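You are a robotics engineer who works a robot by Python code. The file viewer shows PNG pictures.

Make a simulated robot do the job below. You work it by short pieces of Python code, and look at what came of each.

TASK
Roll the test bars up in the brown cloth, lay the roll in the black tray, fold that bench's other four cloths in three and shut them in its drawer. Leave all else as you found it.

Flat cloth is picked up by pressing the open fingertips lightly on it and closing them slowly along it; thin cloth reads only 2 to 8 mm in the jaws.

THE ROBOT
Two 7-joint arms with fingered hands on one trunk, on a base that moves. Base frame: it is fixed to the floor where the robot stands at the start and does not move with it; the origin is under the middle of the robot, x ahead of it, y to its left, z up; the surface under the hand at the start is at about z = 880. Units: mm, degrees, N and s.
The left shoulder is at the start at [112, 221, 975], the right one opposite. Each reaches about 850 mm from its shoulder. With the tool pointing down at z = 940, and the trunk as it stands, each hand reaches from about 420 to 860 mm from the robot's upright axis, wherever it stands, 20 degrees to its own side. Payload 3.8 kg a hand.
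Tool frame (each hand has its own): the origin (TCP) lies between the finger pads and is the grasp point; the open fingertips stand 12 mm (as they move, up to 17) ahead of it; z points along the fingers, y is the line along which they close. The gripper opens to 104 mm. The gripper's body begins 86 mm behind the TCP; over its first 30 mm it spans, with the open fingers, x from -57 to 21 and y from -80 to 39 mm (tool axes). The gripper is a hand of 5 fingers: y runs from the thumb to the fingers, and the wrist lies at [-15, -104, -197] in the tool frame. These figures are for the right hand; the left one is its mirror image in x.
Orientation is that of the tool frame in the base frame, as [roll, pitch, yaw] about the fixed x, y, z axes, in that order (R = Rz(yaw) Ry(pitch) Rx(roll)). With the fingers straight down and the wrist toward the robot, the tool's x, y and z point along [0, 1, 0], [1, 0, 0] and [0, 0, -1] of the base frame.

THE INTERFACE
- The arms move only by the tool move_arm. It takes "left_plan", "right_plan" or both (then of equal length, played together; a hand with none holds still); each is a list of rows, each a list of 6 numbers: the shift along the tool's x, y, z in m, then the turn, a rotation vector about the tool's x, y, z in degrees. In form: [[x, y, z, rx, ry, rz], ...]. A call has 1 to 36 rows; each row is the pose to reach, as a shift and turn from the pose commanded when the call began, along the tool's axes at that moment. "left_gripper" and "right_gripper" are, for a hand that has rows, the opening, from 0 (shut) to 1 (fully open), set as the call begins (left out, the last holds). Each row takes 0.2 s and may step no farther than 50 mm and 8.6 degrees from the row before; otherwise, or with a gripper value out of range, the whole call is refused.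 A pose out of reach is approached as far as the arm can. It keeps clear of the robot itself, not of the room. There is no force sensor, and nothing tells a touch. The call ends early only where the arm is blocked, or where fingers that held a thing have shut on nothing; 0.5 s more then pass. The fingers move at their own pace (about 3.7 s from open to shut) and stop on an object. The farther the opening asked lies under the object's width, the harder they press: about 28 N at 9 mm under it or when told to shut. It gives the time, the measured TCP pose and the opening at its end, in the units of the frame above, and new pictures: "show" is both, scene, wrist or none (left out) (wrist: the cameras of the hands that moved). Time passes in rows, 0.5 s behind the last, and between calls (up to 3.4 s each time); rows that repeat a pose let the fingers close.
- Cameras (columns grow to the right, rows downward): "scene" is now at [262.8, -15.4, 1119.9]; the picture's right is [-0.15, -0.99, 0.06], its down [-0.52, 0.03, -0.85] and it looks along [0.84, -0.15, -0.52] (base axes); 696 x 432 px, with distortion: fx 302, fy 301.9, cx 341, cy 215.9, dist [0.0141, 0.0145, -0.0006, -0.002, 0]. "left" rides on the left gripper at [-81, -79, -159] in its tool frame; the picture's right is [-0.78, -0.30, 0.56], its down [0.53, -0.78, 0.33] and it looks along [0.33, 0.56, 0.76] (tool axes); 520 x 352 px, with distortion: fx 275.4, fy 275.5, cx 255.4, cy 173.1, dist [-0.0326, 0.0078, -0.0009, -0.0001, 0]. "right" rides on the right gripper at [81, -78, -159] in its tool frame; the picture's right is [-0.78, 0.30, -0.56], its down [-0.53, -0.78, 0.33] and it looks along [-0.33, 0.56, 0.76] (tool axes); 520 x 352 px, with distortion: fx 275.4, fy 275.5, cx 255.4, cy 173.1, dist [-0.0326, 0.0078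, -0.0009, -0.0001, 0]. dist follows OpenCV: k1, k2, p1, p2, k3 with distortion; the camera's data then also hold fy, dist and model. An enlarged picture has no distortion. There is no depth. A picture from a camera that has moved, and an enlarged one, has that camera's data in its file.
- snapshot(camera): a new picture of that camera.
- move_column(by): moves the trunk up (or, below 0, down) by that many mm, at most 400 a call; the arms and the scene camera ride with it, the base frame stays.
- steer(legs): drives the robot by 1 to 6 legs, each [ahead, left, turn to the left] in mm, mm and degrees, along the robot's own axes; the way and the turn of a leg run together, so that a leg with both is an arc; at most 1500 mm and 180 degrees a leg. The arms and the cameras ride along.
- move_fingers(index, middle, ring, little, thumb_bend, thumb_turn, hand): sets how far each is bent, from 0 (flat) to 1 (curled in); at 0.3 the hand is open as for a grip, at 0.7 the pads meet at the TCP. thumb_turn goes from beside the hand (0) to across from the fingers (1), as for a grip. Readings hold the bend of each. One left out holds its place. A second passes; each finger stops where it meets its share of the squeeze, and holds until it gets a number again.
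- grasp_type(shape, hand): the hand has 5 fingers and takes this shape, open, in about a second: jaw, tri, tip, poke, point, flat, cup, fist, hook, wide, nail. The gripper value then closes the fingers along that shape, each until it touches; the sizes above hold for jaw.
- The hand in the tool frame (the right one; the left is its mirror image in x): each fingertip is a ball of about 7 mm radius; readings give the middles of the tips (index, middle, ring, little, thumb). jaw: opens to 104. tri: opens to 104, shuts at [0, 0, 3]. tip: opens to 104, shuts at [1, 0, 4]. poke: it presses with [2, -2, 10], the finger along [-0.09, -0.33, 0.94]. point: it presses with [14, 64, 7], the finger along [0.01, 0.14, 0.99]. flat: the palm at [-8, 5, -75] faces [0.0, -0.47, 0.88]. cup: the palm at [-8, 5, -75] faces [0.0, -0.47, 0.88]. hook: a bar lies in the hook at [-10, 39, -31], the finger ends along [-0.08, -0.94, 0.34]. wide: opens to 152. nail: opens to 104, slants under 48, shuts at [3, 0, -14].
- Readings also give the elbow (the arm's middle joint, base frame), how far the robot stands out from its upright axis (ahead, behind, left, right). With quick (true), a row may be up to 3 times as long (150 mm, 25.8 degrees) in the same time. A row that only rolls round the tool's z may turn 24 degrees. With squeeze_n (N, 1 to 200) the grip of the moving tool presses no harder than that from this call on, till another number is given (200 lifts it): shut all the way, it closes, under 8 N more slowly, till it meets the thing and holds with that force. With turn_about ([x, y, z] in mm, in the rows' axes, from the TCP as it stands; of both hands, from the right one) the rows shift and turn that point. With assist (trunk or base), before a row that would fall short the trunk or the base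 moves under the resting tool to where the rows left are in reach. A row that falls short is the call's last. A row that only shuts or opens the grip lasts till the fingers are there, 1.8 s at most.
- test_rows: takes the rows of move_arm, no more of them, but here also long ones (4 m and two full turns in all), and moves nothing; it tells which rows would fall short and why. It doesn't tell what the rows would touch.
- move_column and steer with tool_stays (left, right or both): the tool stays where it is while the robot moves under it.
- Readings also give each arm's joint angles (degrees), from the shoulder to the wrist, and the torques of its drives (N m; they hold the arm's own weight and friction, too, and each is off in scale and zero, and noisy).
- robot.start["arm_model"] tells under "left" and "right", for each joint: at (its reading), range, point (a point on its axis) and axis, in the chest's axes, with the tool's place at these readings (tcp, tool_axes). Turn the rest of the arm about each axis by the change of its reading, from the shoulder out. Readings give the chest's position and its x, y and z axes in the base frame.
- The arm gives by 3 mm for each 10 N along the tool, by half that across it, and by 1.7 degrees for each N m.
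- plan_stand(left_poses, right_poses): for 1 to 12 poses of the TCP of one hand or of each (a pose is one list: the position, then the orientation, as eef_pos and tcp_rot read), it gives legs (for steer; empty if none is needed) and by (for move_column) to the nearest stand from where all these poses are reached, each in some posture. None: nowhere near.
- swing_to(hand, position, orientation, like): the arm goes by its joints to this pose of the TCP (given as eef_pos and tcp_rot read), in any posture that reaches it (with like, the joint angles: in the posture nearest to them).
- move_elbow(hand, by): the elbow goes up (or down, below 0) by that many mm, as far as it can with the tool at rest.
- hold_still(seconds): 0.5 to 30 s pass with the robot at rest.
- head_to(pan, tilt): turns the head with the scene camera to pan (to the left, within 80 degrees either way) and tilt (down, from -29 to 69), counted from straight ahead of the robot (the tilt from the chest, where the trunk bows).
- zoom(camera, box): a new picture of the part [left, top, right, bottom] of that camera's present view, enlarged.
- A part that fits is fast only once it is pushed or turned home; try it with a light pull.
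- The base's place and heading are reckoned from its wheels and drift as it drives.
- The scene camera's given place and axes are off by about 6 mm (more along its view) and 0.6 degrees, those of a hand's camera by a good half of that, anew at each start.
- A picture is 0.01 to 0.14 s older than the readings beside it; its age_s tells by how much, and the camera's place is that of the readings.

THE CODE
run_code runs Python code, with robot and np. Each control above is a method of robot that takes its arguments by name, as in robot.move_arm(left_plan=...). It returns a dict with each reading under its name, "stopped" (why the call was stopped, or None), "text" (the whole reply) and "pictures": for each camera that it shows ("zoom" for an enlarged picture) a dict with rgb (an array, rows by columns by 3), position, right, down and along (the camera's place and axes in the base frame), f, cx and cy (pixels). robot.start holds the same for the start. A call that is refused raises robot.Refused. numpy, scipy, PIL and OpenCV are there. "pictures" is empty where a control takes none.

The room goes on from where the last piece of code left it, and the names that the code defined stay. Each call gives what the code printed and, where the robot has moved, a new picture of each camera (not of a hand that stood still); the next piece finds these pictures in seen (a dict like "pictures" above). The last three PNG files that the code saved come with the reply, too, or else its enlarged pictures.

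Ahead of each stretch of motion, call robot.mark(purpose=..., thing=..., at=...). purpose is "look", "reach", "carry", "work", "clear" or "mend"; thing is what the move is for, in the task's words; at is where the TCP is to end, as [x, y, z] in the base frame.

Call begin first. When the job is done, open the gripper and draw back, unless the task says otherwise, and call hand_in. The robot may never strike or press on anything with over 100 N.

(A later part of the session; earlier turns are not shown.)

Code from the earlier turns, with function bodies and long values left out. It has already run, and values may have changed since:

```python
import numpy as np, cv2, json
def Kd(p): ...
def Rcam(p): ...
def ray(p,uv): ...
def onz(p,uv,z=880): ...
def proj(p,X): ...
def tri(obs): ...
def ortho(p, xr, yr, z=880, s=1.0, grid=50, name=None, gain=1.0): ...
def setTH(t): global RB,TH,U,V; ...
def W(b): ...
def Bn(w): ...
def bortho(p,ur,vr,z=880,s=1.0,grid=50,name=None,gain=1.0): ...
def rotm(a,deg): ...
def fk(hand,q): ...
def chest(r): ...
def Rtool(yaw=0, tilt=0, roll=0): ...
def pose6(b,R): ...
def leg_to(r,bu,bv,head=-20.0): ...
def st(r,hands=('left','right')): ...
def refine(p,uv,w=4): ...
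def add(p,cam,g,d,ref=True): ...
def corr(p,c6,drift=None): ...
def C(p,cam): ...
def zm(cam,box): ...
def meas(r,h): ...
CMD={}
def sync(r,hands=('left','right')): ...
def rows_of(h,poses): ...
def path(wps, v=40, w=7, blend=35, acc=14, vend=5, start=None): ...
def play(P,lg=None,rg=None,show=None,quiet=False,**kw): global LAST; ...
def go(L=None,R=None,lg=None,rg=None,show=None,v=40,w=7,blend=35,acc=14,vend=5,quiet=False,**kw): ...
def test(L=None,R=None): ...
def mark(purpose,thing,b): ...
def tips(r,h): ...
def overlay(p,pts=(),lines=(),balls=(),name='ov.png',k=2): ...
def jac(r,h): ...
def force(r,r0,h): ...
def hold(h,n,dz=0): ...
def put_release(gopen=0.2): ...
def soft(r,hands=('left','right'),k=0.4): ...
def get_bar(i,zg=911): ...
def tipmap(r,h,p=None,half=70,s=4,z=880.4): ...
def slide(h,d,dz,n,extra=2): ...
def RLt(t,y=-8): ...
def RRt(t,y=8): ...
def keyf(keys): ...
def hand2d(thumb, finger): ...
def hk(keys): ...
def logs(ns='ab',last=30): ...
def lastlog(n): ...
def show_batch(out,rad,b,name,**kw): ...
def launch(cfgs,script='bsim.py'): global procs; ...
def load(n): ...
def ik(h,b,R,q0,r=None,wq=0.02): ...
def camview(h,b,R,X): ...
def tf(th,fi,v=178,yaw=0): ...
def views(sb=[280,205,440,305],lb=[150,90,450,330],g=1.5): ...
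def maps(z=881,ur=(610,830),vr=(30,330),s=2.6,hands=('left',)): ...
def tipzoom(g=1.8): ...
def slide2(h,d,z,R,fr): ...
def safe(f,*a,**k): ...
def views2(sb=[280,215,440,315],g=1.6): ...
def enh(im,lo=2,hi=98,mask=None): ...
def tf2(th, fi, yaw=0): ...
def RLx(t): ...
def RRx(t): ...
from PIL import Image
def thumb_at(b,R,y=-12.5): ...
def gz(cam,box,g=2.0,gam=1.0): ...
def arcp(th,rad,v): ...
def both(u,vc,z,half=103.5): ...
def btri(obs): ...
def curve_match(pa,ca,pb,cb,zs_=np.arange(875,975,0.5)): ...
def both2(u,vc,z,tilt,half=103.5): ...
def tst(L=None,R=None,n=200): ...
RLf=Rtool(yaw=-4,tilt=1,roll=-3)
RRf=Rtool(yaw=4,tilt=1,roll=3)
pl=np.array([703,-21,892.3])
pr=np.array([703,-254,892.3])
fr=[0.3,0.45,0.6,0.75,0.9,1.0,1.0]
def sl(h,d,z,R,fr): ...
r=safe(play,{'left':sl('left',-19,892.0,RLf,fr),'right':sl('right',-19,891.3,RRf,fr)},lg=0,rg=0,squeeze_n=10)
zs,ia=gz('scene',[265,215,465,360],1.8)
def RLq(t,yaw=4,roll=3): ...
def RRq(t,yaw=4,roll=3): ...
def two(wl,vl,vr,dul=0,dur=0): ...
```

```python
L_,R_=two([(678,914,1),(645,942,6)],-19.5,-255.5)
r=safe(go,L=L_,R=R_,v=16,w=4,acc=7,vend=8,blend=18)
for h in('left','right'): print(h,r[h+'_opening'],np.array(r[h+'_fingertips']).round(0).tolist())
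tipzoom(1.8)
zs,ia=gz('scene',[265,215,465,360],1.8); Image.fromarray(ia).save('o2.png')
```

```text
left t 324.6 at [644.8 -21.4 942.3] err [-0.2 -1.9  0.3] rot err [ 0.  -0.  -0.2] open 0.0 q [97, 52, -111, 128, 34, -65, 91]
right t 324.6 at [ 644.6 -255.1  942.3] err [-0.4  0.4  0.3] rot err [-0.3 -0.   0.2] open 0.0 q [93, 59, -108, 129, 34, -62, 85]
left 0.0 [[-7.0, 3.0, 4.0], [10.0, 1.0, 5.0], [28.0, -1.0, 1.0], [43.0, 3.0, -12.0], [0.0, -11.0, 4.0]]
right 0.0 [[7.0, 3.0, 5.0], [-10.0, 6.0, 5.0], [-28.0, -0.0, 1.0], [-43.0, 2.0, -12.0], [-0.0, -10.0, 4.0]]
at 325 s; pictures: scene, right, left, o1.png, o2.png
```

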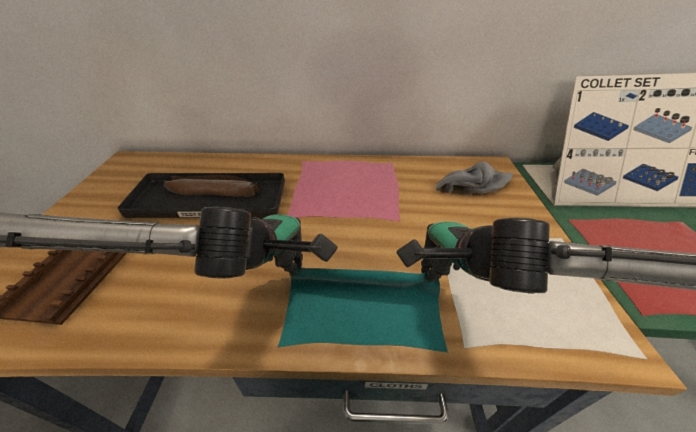

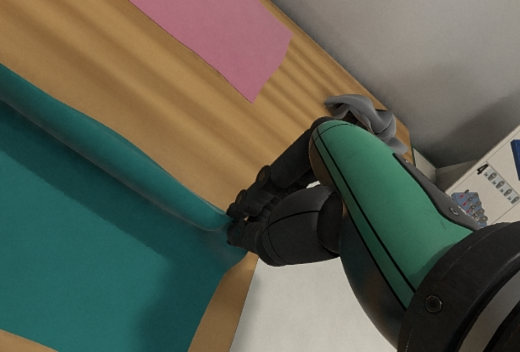

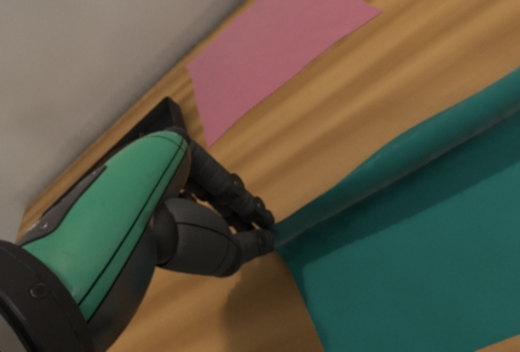

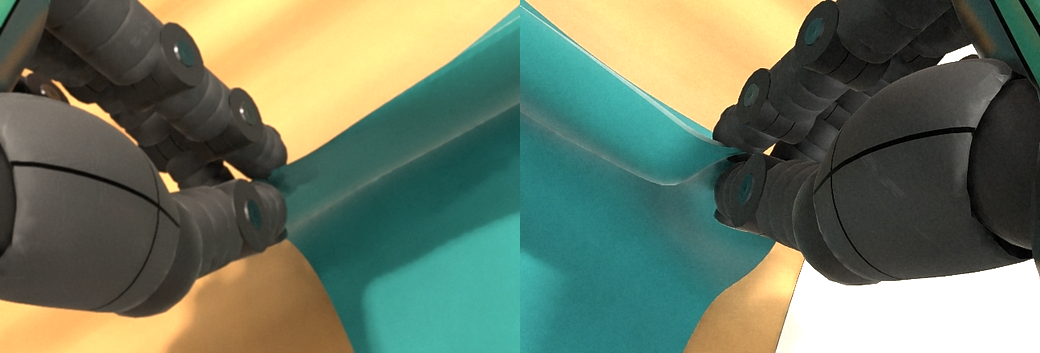

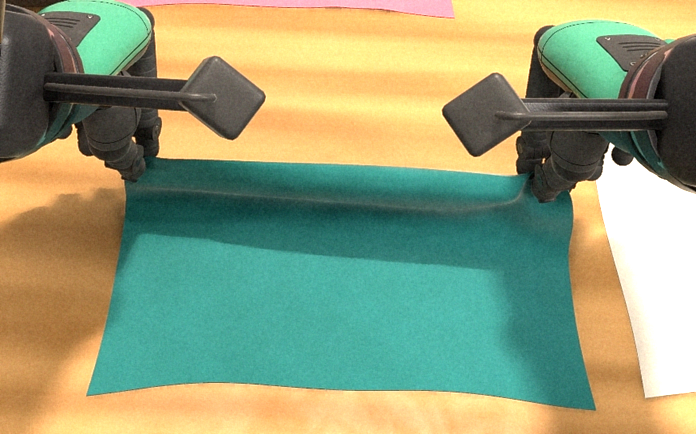

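```python
L_,R_=two([(605,940,14),(558,906,25)],-19.5,-255.5)
r=safe(go,L=L_,R=R_,v=17,w=4,acc=8,vend=4,blend=20)
for h in('left','right'): print(h,r[h+'_opening'],np.array(r[h+'_fingertips']).round(0).tolist())
def handmaps(r,ur,vl,vr_,z=882,s=3,g=1.6,name='o1.png'):
    ims=[]
    for h,vr in(('left',vl),('right',vr_)):
        b=bortho(C(robot.snapshot(camera=h)['pictures'][h],h),ur,vr,z=z,s=s,grid=20,gain=g)
        for t in tips(r,h): cv2.circle(b,(int((vr[1]-t[1])*s),int((ur[1]-t[0])*s)),int(7*s),(0,255,255),1)
        ims.append(b)
    Image.fromarray(np.hstack(ims)).save(name)
handmaps(r,(500,680),(-170,20),(-300,-110))
zs,ia=gz('scene',[265,245,465,370],1.8); Image.fromarray(ia).save('o2.png')
```

```text
left t 326.6 at [558.2 -21.3 906.1] err [ 0.2 -1.8  0.1] rot err [ 0.1 -0.  -0.1] open 0.0 q [82, 53, -125, 142, -14, -85, 112]
right t 326.6 at [ 557.7 -255.5  905.3] err [-0.3  0.  -0.7] rot err [-0.4  0.2  0.2] open 0.0 q [75, 64, -120, 144, -19, -76, 106]
left 0.0 [[-6.0, 3.0, 4.0], [11.0, 2.0, 4.0], [28.0, -1.0, 1.0], [43.0, 3.0, -12.0], [0.0, -11.0, 4.0]]
right 0.0 [[8.0, 2.0, 4.0], [-10.0, 4.0, 6.0], [-28.0, -0.0, 1.0], [-43.0, 2.0, -12.0], [-0.0, -10.0, 4.0]]
at 327 s; pictures: scene, right, left, o1.png, o2.png
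```

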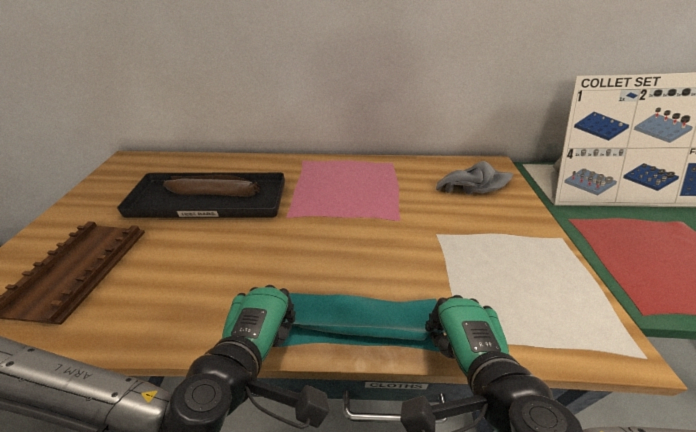

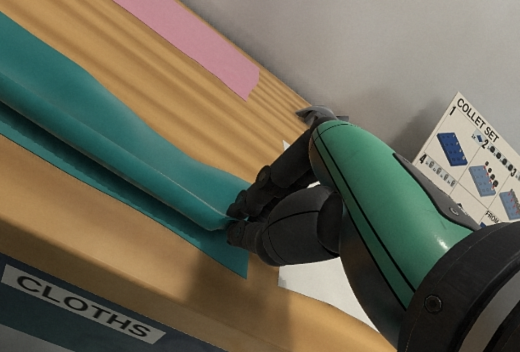

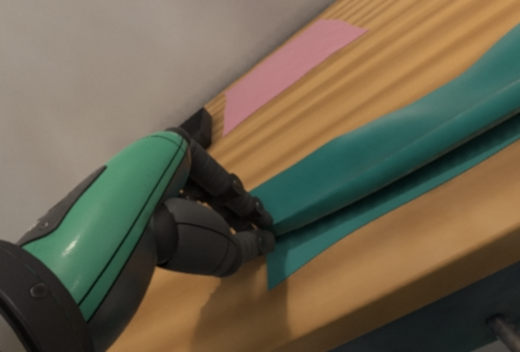

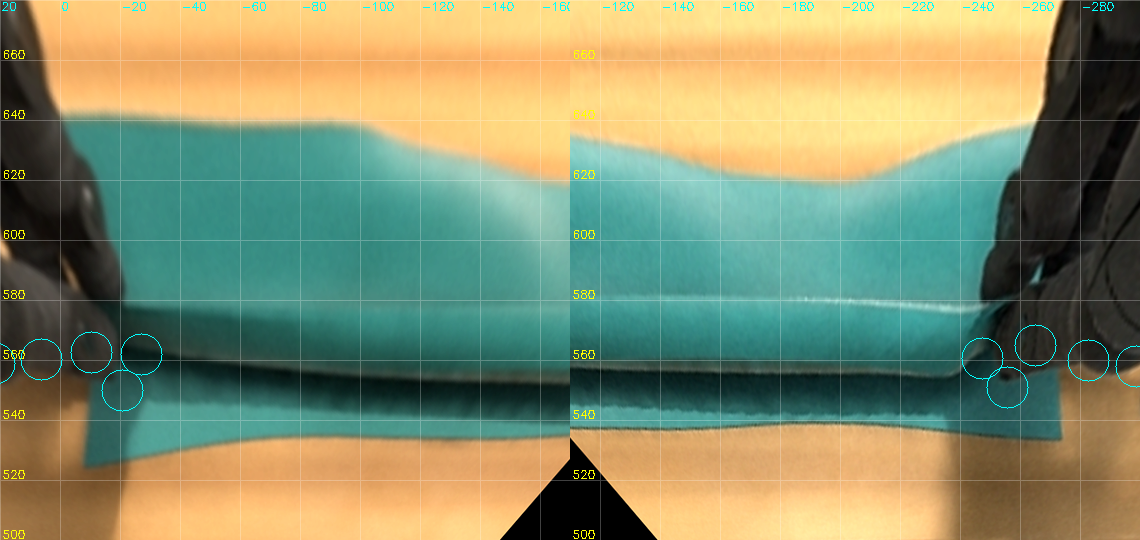

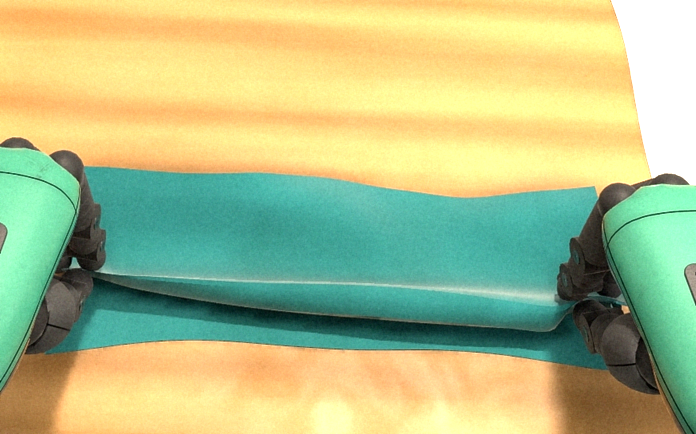

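```python
for T in(16,10,5):
    L_=[(np.array([540,-19.5,902.]),RLq(T))]; R_=[(np.array([544,-255.5,902.]),RRq(T))]
    P=path({'left':L_,'right':R_},v=10,w=5,acc=6,vend=4); print(T)
    if tst(P['left'],P['right']): break
r=safe(play,P)
handmaps(r,(500,680),(-170,20),(-300,-110))
zs,ia=gz('scene',[265,245,465,370],1.8); Image.fromarray(ia).save('o2.png')
```

```text
16
    ['left hand would fall short: row 2, 3 (row 2: joint 4 at its end (1 is at the shoulder); short by 4.0 mm and 2.0 degrees; the last pose is in reach with the trunk moved by 50.0 mm; with assist the robo', 'right hand would fall short: row 1, 2, 3 (row 1: joint 4 at its end (1 is at the shoulder); short by 4.0 mm and 2.0 degrees; the last pose is in reach with the trunk moved by 50.0 mm; with assist the ']
10
    ['right hand would fall short: row 2, 3, 4, 5 (row 2: joint 4 at its end (1 is at the shoulder); short by 6.0 mm and 4.0 degrees; the last pose is in reach with the trunk moved by 50.0 mm; with assist t']
5
    ['right hand would fall short: row 2, 3, 4, 5, 6 (row 2: joint 4 at its end (1 is at the shoulder); short by 5.0 mm and 5.0 degrees; another posture of the arm reaches the last pose; with assist the rob']
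left t 327.8 at [552.4 -21.7 905.2] err [12.4 -2.2  3.2] rot err [ -1.  -13.5   0.9] open 0.0 q [84, 54, -122, 144, -4, -82, 109]
right t 327.8 at [ 558.3 -255.4  904.9] err [14.3  0.1  2.9] rot err [  1.  -18.5  -0.7] open 0.0 q [76, 64, -119, 144, -16, -76, 106]
at 328 s; pictures: scene, left, o1.png, o2.png
```

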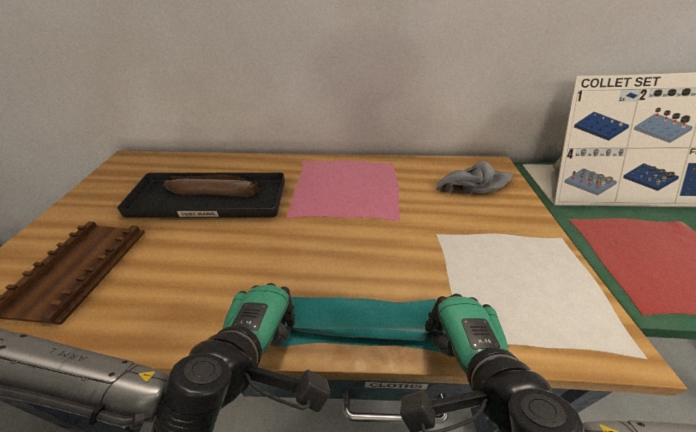

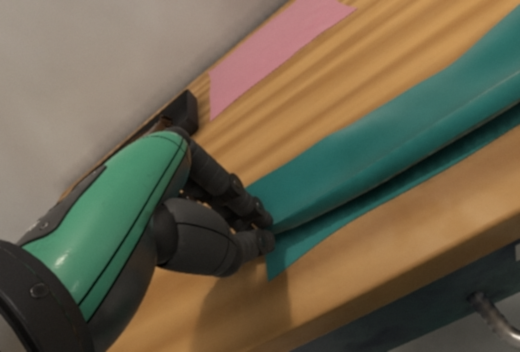

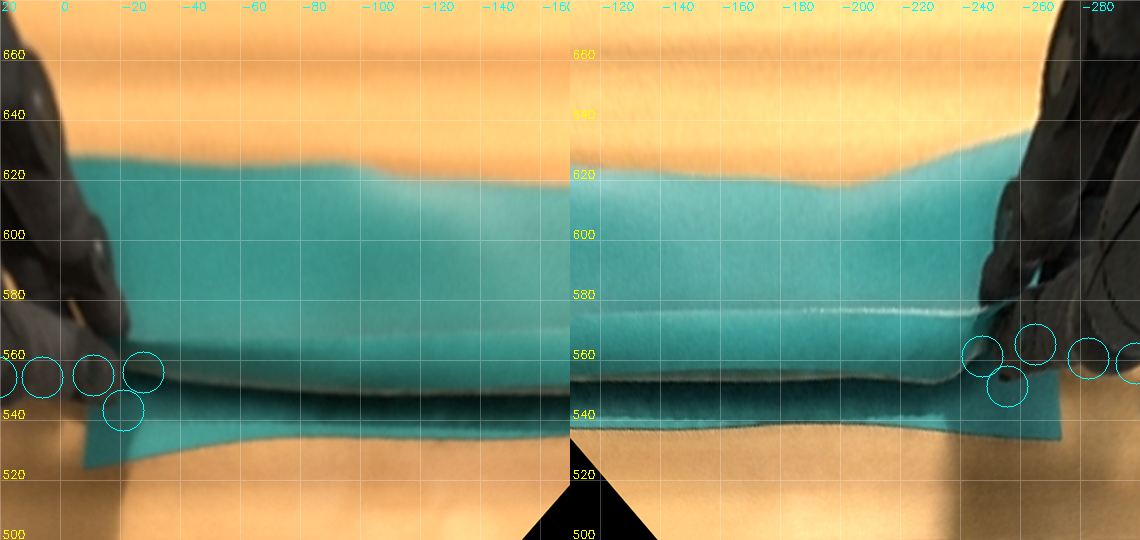

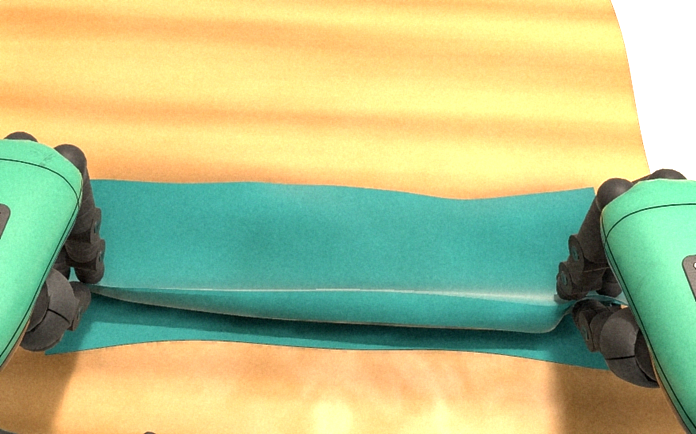

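```python
r=robot.move_column(by=45,tool_stays='both'); LAST=r; print(r['stopped']); st(r); sync(r)
L_=[(np.array([538,-19.5,903.5]),RLq(20))]; R_=[(np.array([543,-255.5,903.5]),RRq(20))]
P=path({'left':L_,'right':R_},v=10,w=5,acc=6,vend=4)
if tst(P['left'],P['right']):
    r=safe(play,P)
    handmaps(r,(500,680),(-170,20),(-300,-110))
    zs,ia=gz('scene',[265,265,465,390],1.8); Image.fromarray(ia).save('o2.png')
```

```text
None
t 329.7 stop None base [ 190.  -121.2] -20.4 chest z 1271.7
left [552.7 -21.5 904.8] y [ 0.95 -0.05  0.32] z [ 0.31 -0.07 -0.95] open 0.0 q [78.3, 50.1, -125.9, 135.6, -9.7, -78.7, 114.2] elb [ 411.  307. 1205.]
right [ 558.1 -254.9  904.2] y [0.92 0.05 0.4 ] z [ 0.39  0.07 -0.92] open 0.0 q [70.7, 58.9, -121.9, 135.4, -21.4, -73.9, 111.3] elb [ 364. -581. 1193.]
    ['every row is in reach']
left t 330.8 at [537.6 -19.6 903.4] err [-0.4 -0.1 -0.1] rot err [ 0.3 -0.2 -0.5] open 0.0 q [74, 52, -125, 137, -15, -81, 113]
right t 330.8 at [ 542.1 -254.7  903.5] err [-0.9  0.8  0. ] rot err [0.1 0.2 0.1] open 0.0 q [71, 60, -122, 138, -18, -73, 110]
at 331 s; pictures: scene, right, left, o1.png, o2.png
```

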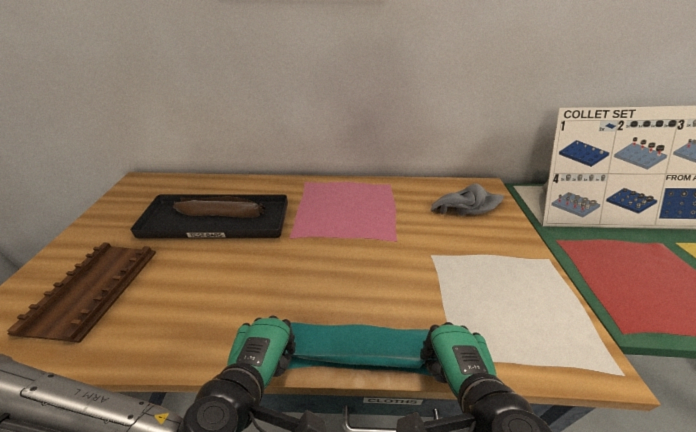

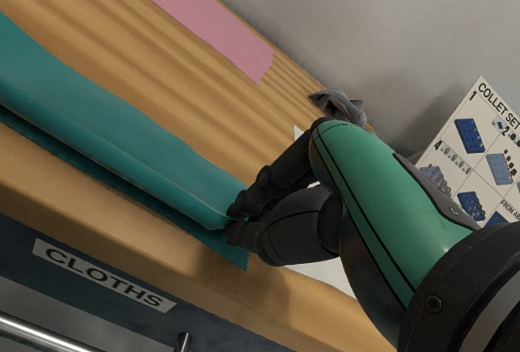

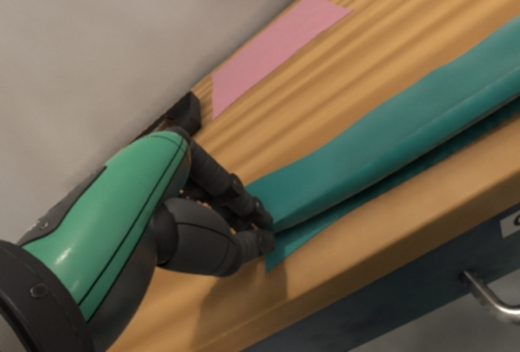

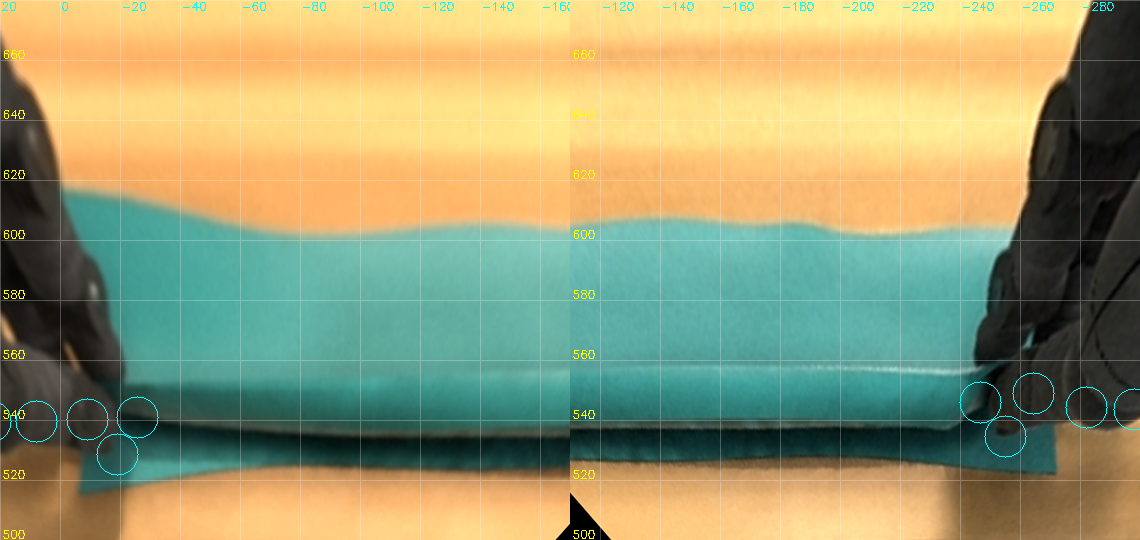

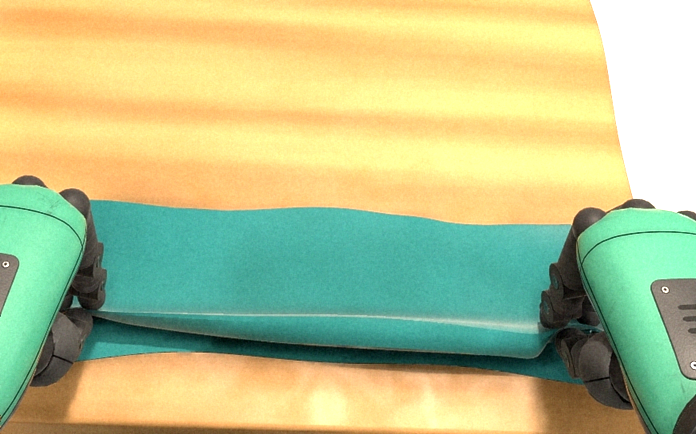

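```python
mark('clear','teal cloth',[540,-262,950])
r=safe(play,{'left':sl('left',-5,904.5,RLq(20),[0.5,1.0]),'right':sl('right',-5,904.5,RRq(20),[0.5,1.0])},lg=0.4,rg=0.41,quiet=True)
for h in('left','right'): print(h,r[h+'_opening'],tips(r,h).round(0).tolist())
zs,ia=gz('scene',[265,265,465,390],1.8); Image.fromarray(ia).save('o2.png')
tipzoom(1.8)
```

```text
left 37.2 [[559.0, -26.0, 911.0], [558.0, -9.0, 909.0], [560.0, 8.0, 912.0], [558.0, 24.0, 924.0], [507.0, -17.0, 891.0]]
right 37.2 [[565.0, -249.0, 910.0], [566.0, -266.0, 909.0], [564.0, -282.0, 912.0], [564.0, -299.0, 923.0], [512.0, -258.0, 891.0]]
at 332 s; pictures: scene, right, left, o2.png, o1.png
```

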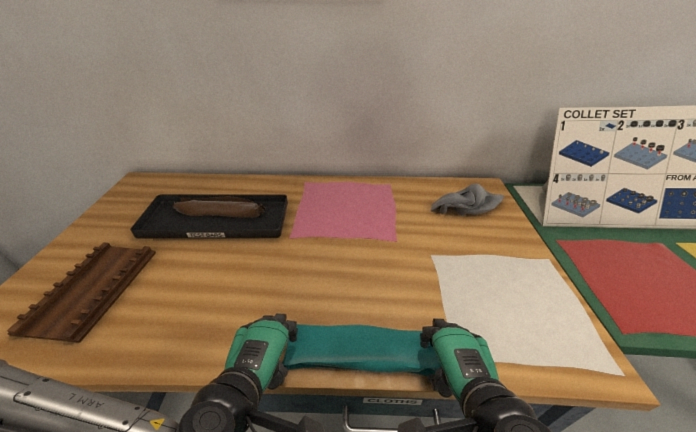

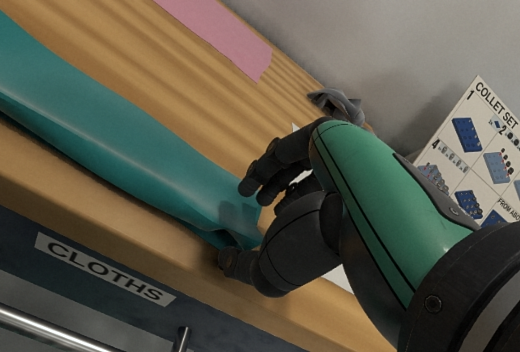

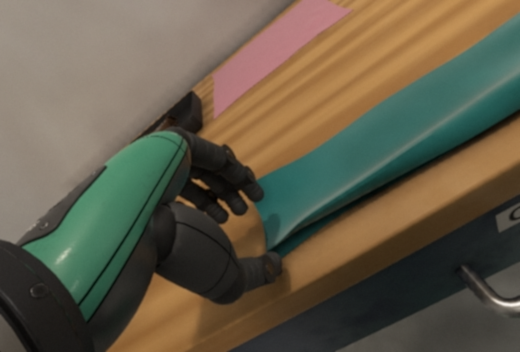

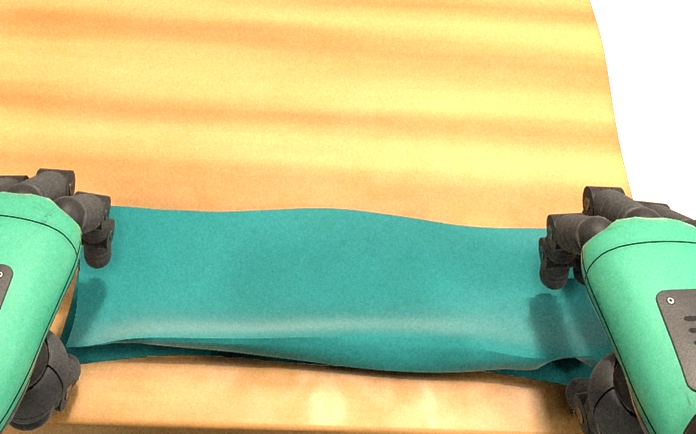

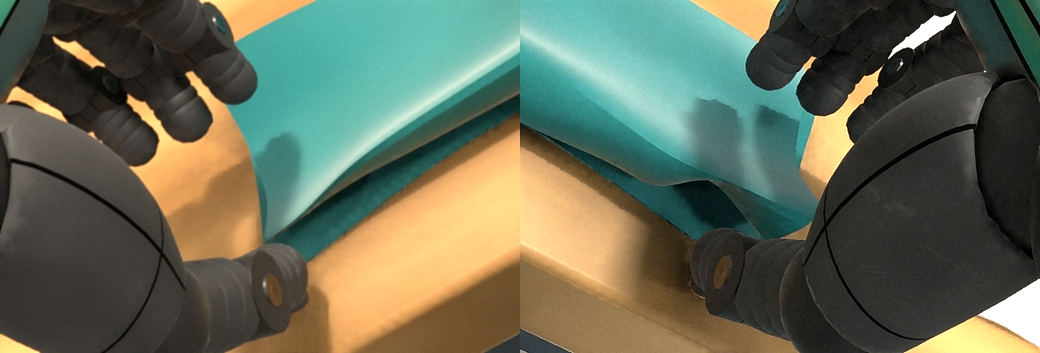

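```python
pl=np.array([919,19,892.3]); pr=np.array([919,-211,892.0])
L_=[(CMD['left'][0]+[0,0,60],RLq(15)),(pl+[-25,0,45],RLq(2)),(pl,RLq(1))]; R_=[(CMD['right'][0]+[0,0,60],RRq(15)),(pr+[-25,0,45],RRq(2)),(pr,RRq(1))]
P=path({'left':L_,'right':R_},v=42,w=7,acc=14,vend=3,blend=[35,30]); print(len(P['left']))
tst(P['left'],P['right'],n=330)
```

```text
14
    ['left hand would fall short: row 13, 14 (row 13: the arm is stretched; short by 4.0 mm and 0.0 degrees; the last pose is in reach with the trunk moved by -150.0 mm; with assist the robot looks for a place from which the rows are in reach)', 'right hand would fall short: row 2, 13, 14 (row 2: joint 4 at its end (1 is at the shoulder); short by 5.0 mm and 0.0 degrees; the last pose is in reach with the trunk moved by -150.0 mm; with assist the robot looks for a place from which the rows are in reach)']
at 332 s; pictures: scene
```

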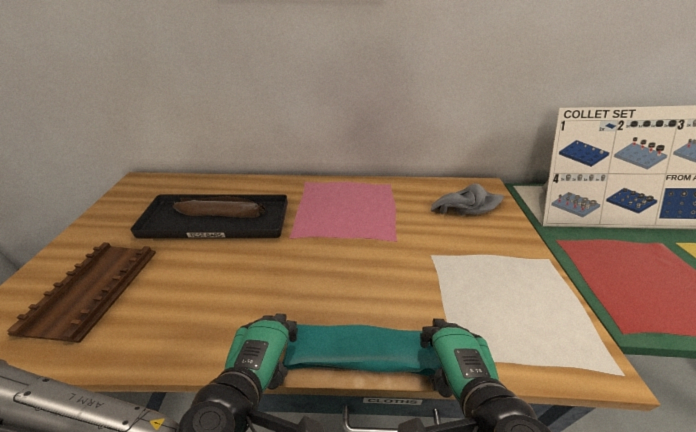

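```python
L_=[(CMD['left'][0]+[2,0,30],RLq(20)),(CMD['left'][0]+[60,4,62],RLq(14)),(pl+[-45,0,40],RLq(1))]; R_=[(CMD['right'][0]+[2,0,30],RRq(20)),(CMD['right'][0]+[60,4,62],RRq(14)),(pr+[-45,0,40],RRq(1))]
P=path({'left':L_,'right':R_},v=42,w=7,acc=14,vend=8,blend=[12,40]); print([p.round().tolist() for p,_ in P['left']][:4])
if tst(P['left'],P['right'],n=330):
    mark('reach','pink cloth',pr)
    r=safe(play,P)
    r=robot.steer(legs=[leg_to(r,235,-115)]); LAST=r; print(r['stopped']); st(r); sync(r)
    p=C(r['pictures']['scene'],'scene')
    Image.fromarray(bortho(zm('scene',[230,170,480,400]),(480,1140),(-320,100),z=882,s=1.6,grid=50,gain=1.4)).save('o1.png')
    handmaps(r,(800,1120),(-120,70),(-260,-70),s=2.4,name='o2.png')
```

```text
[[534.0, -20.0, 918.0], [545.0, -19.0, 940.0], [580.0, -16.0, 957.0], [619.0, -12.0, 963.0]]
    ['every row is in reach']
left t 335.2 at [874.4  17.9 932. ] err [ 0.4 -1.1 -0.3] rot err [ 0.   0.  -0.2] open 40.9 q [87, 24, -109, 56, 73, -37, 44]
right t 335.2 at [ 874.1 -211.3  931.4] err [ 0.1 -0.3 -0.6] rot err [ 0.3 -0.1  0.1] open 41.2 q [84, 16, -105, 52, 69, -40, 48]
None
t 336.8 stop None base [ 235.1 -118.3] -20.2 chest z 1272.9
left [921.   30.3 930.3] y [ 1.   -0.07  0.02] z [ 0.01 -0.05 -1.  ] open 40.9 q [86.7, 23.9, -109.0, 56.0, 73.4, -36.8, 44.2] elb [ 534.  199. 1236.]
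right [ 922.3 -199.6  930.1] y [1.   0.08 0.02] z [ 0.01  0.06 -1.  ] open 41.2 q [84.3, 16.5, -105.1, 51.7, 69.1, -39.8, 47.5] elb [ 544. -391. 1225.]
at 337 s; pictures: scene, right, left, o1.png, o2.png
```

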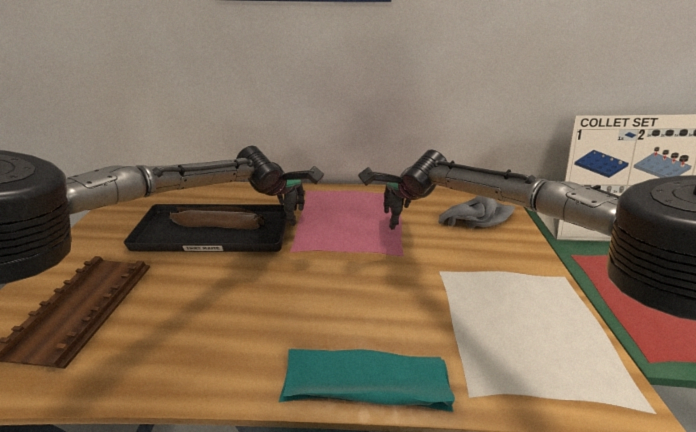

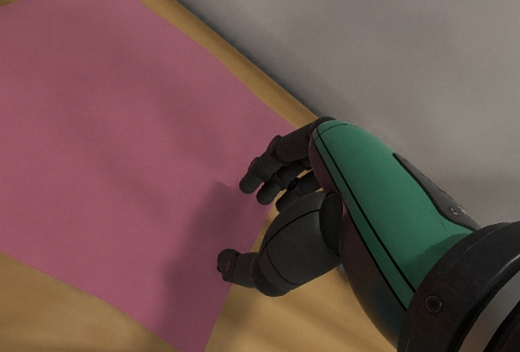

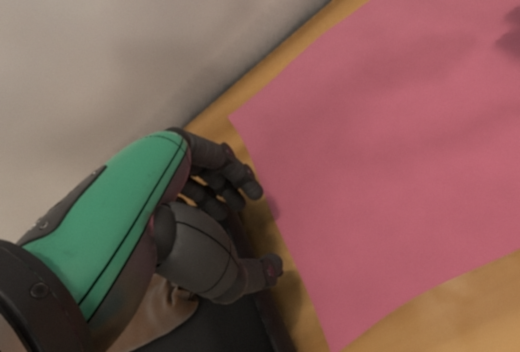

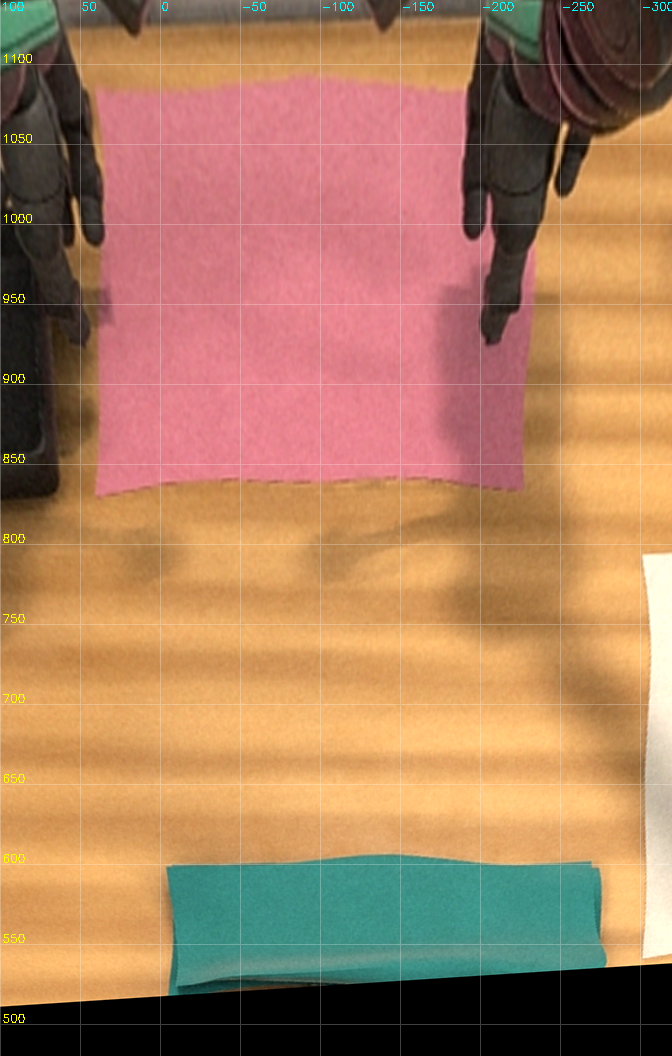

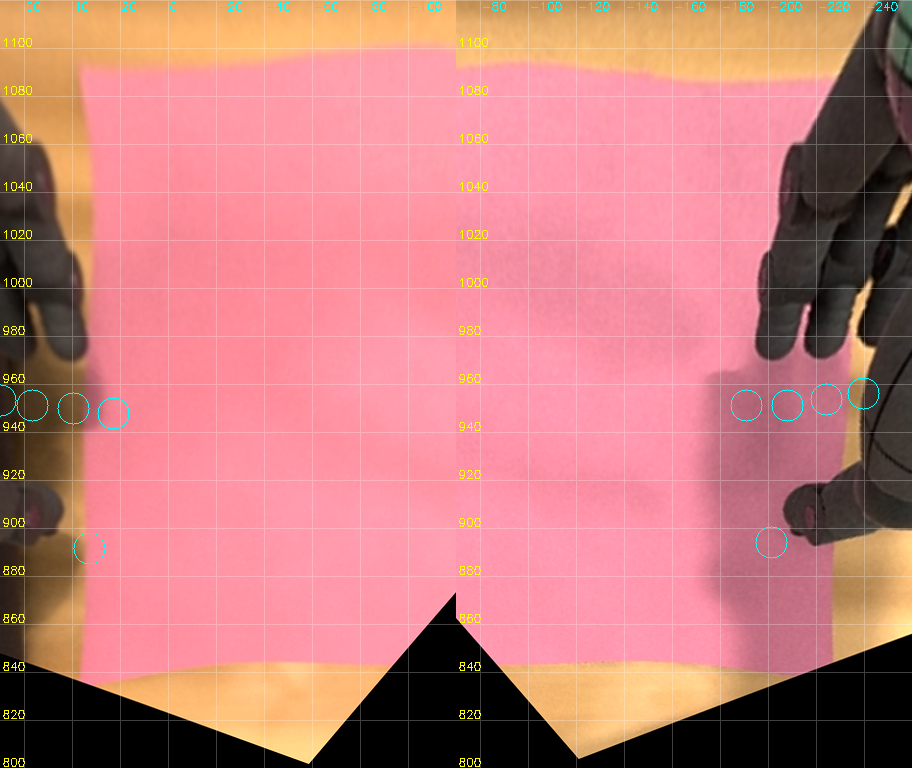

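```python
pl=np.array([921,12.5,892.0]); pr=np.array([921,-210,892.0])
r=safe(go,L=[(pl+[0,0,14],RLq(1)),(pl,RLq(1))],R=[(pr+[0,0,14],RRq(1)),(pr,RRq(1))],v=18,acc=10,vend=3,blend=10)
dl=meas(r,'left')[0][2]-pl[2]; dr=meas(r,'right')[0][2]-pr[2]; print(dl,dr)
for h in('left','right'): print(h,r[h+'_opening'],tips(r,h).round(1).tolist())
Image.fromarray(np.hstack([tipmap(r,'left',half=80,s=3),tipmap(r,'right',half=80,s=3)])).save('o1.png')
```

```text
left t 337.9 at [918.9  11.5 897.4] err [-2.1 -1.   5.4] rot err [-0.1  0.   0.3] open 41.5 q [82, 19, -108, 50, 72, -34, 45]
right t 337.9 at [ 918.  -210.3  894.9] err [-3.  -0.3  2.9] rot err [ 0.3 -0.2 -0. ] open 41.2 q [80, 15, -105, 48, 68, -36, 47]
5.399999999999977 2.8999999999999773
left 41.5 [[945.8, 3.9, 894.4], [947.5, 20.6, 893.5], [949.0, 37.8, 896.3], [951.0, 51.6, 907.2], [889.5, 13.6, 893.1]]
right 41.2 [[947.0, -202.2, 891.5], [947.2, -218.9, 890.9], [949.0, -235.2, 894.8], [951.4, -250.8, 905.1], [889.6, -211.9, 890.8]]
at 338 s; pictures: scene, right, left, o1.png
```

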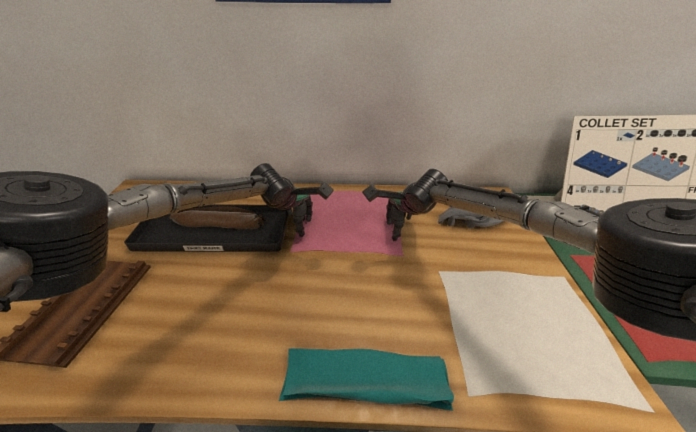

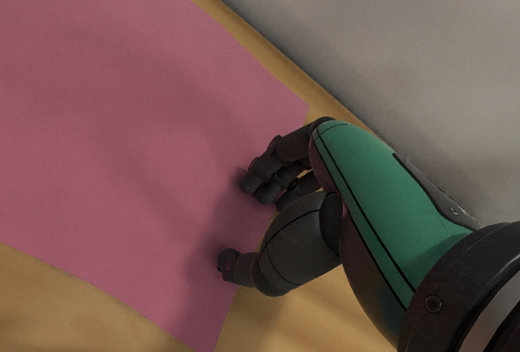

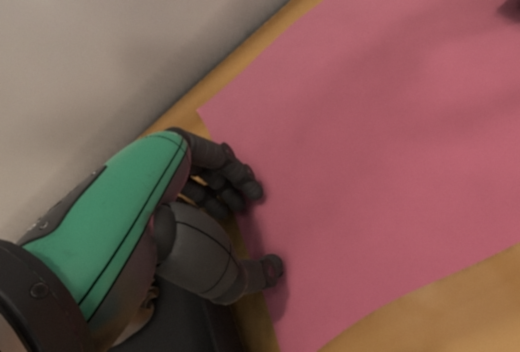

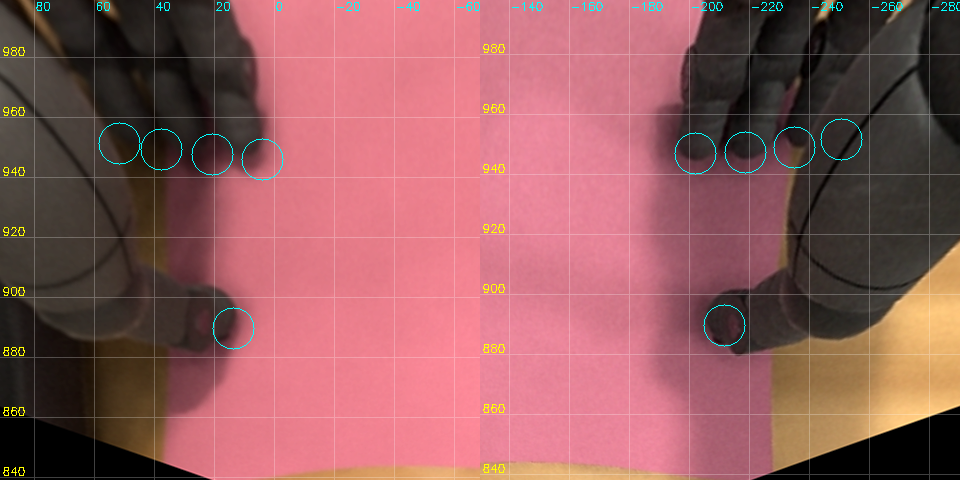

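```python
mark('work','pink cloth',[741,-212,903])
r=safe(play,{'left':[(np.array([920,12.5,894.3]),RLq(1))]*7,'right':[(np.array([920,-210,892.0]),RRq(1))]*7},lg=0,rg=0,squeeze_n=10)
for h in('left','right'): print(h,r[h+'_opening'],np.array(r[h+'_fingertips']).round(0).tolist())
tipzoom(1.8)
zs,ia=gz('scene',[265,165,435,270],1.8); Image.fromarray(ia).save('o2.png')
```

```text
left t 339.7 at [917.5  10.6 898.1] err [-2.5 -1.9  3.8] rot err [ 0.1 -0.1 -0.2] open 0.0 q [82, 20, -109, 51, 71, -34, 45]
right t 339.7 at [ 919.5 -209.5  896.6] err [-0.5  0.5  4.6] rot err [ 0.3 -0.3  0.1] open 0.0 q [80, 15, -105, 48, 67, -36, 47]
left 0.0 [[-7.0, 7.0, 4.0], [10.0, 5.0, 4.0], [28.0, -0.0, 0.0], [41.0, 7.0, -12.0], [0.0, -8.0, 4.0]]
right 0.0 [[7.0, 2.0, 4.0], [-11.0, 5.0, 5.0], [-27.0, 3.0, 1.0], [-43.0, 5.0, -12.0], [1.0, -9.0, 5.0]]
at 340 s; pictures: scene, right, left, o1.png, o2.png
```

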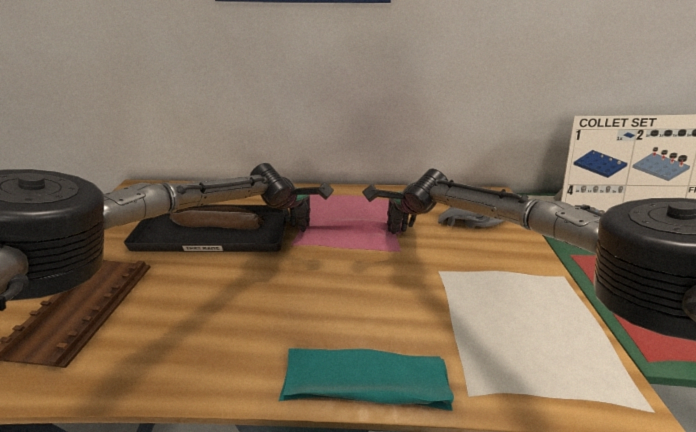

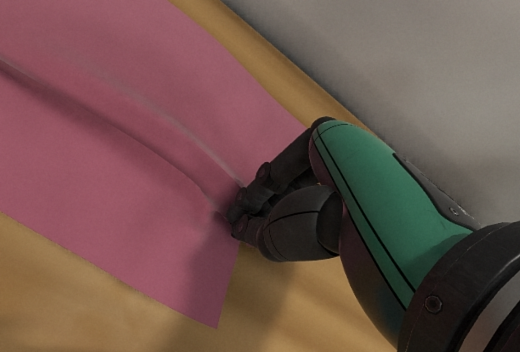

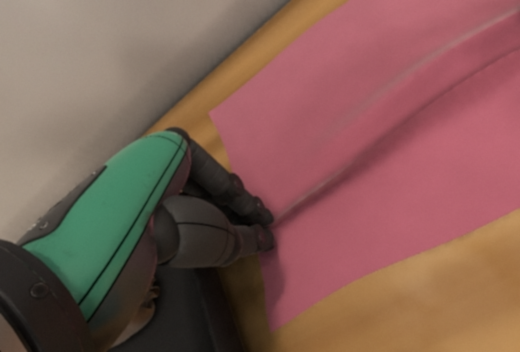

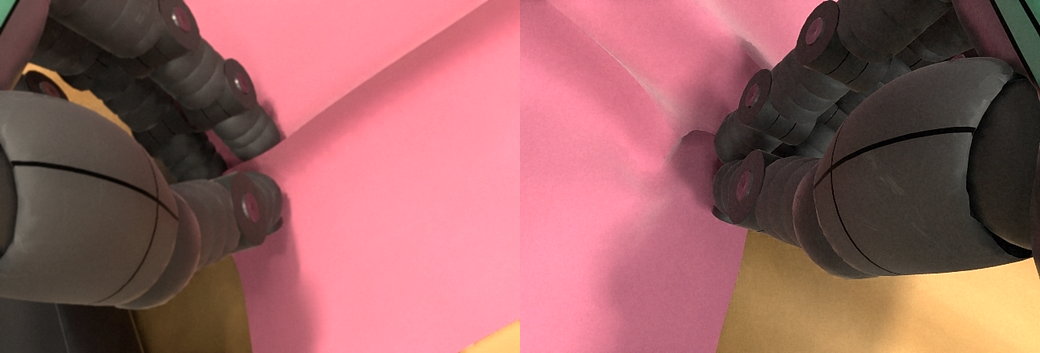

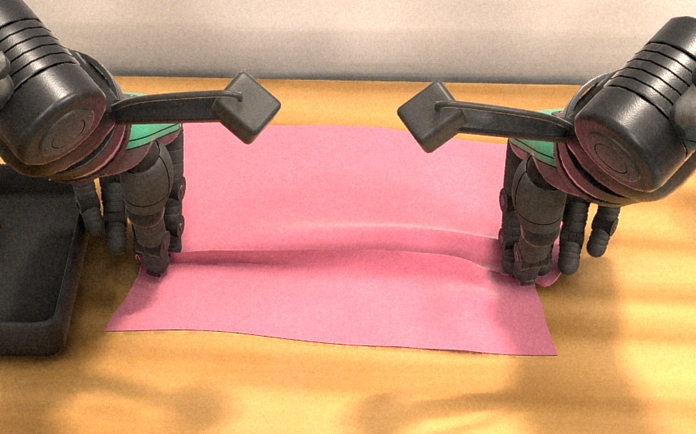

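```python
r=safe(go,L=[(np.array([916,13,918.]),RLq(1))],R=[(np.array([916,-210.5,917.]),RRq(1))],v=10,acc=6,vend=5)
for h in('left','right'): print(h,r[h+'_opening'],np.array(r[h+'_fingertips']).round(0).tolist())
tipzoom(1.8)
zs,ia=gz('scene',[265,165,435,270],1.8); Image.fromarray(ia).save('o2.png')
```

```text
left t 341.4 at [914.5  13.1 919. ] err [-1.5  0.1  1. ] rot err [ 0.1 -0.   0.1] open 0.0 q [85, 22, -108, 56, 70, -37, 47]
right t 341.4 at [ 914.4 -211.3  918.4] err [-1.6 -0.8  1.4] rot err [ 0.3 -0.2 -0.1] open 0.0 q [83, 19, -104, 54, 66, -39, 50]
left 0.0 [[-6.0, 4.0, 5.0], [11.0, 2.0, 6.0], [28.0, -0.0, 0.0], [42.0, 2.0, -12.0], [-0.0, -8.0, 5.0]]
right 0.0 [[6.0, 4.0, 4.0], [-11.0, 2.0, 4.0], [-27.0, 3.0, 0.0], [-42.0, 5.0, -12.0], [-1.0, -4.0, 3.0]]
at 342 s; pictures: scene, right, left, o1.png, o2.png
```

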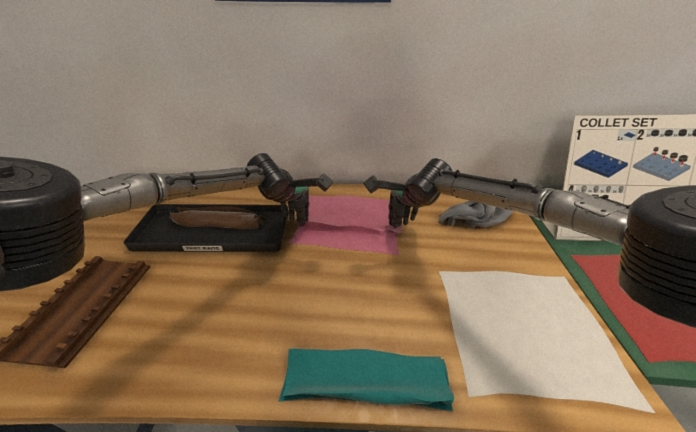

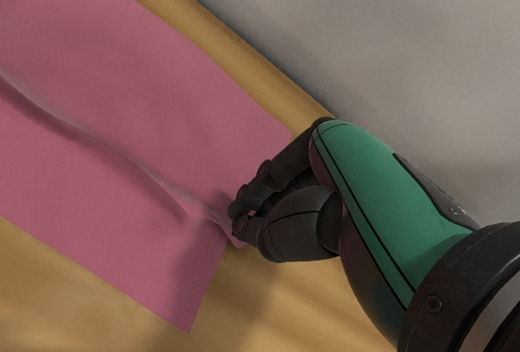

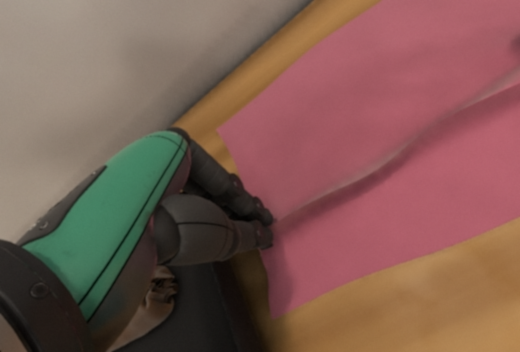

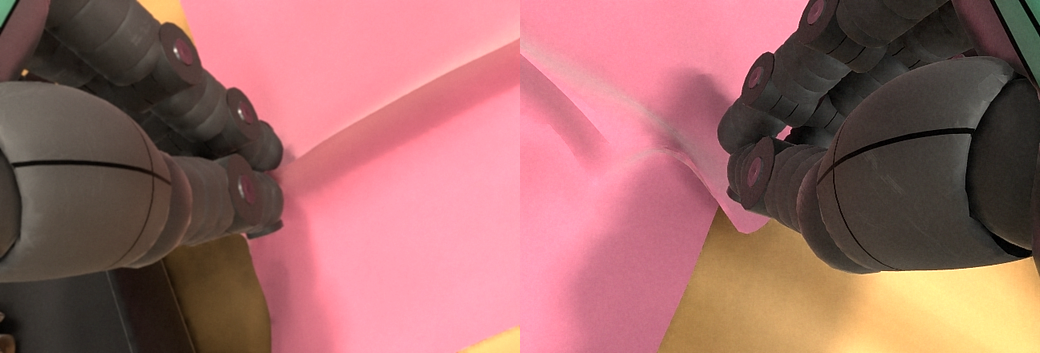

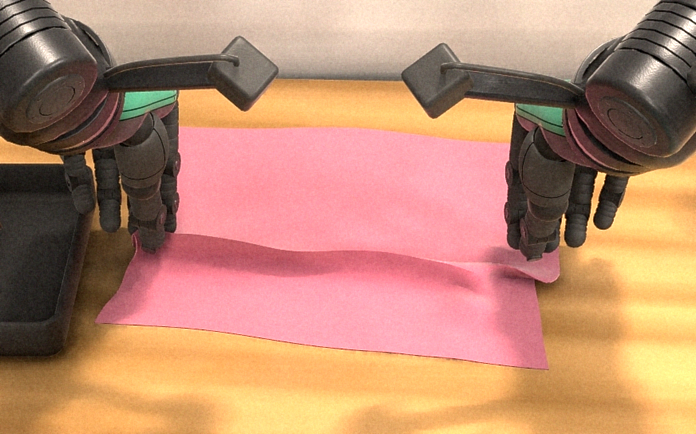

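```python
handmaps(LAST,(820,1100),(-120,70),(-270,-80),s=2.8,name='o2.png',g=1.5)
```

```text
at 343 s; pictures: o2.png
```

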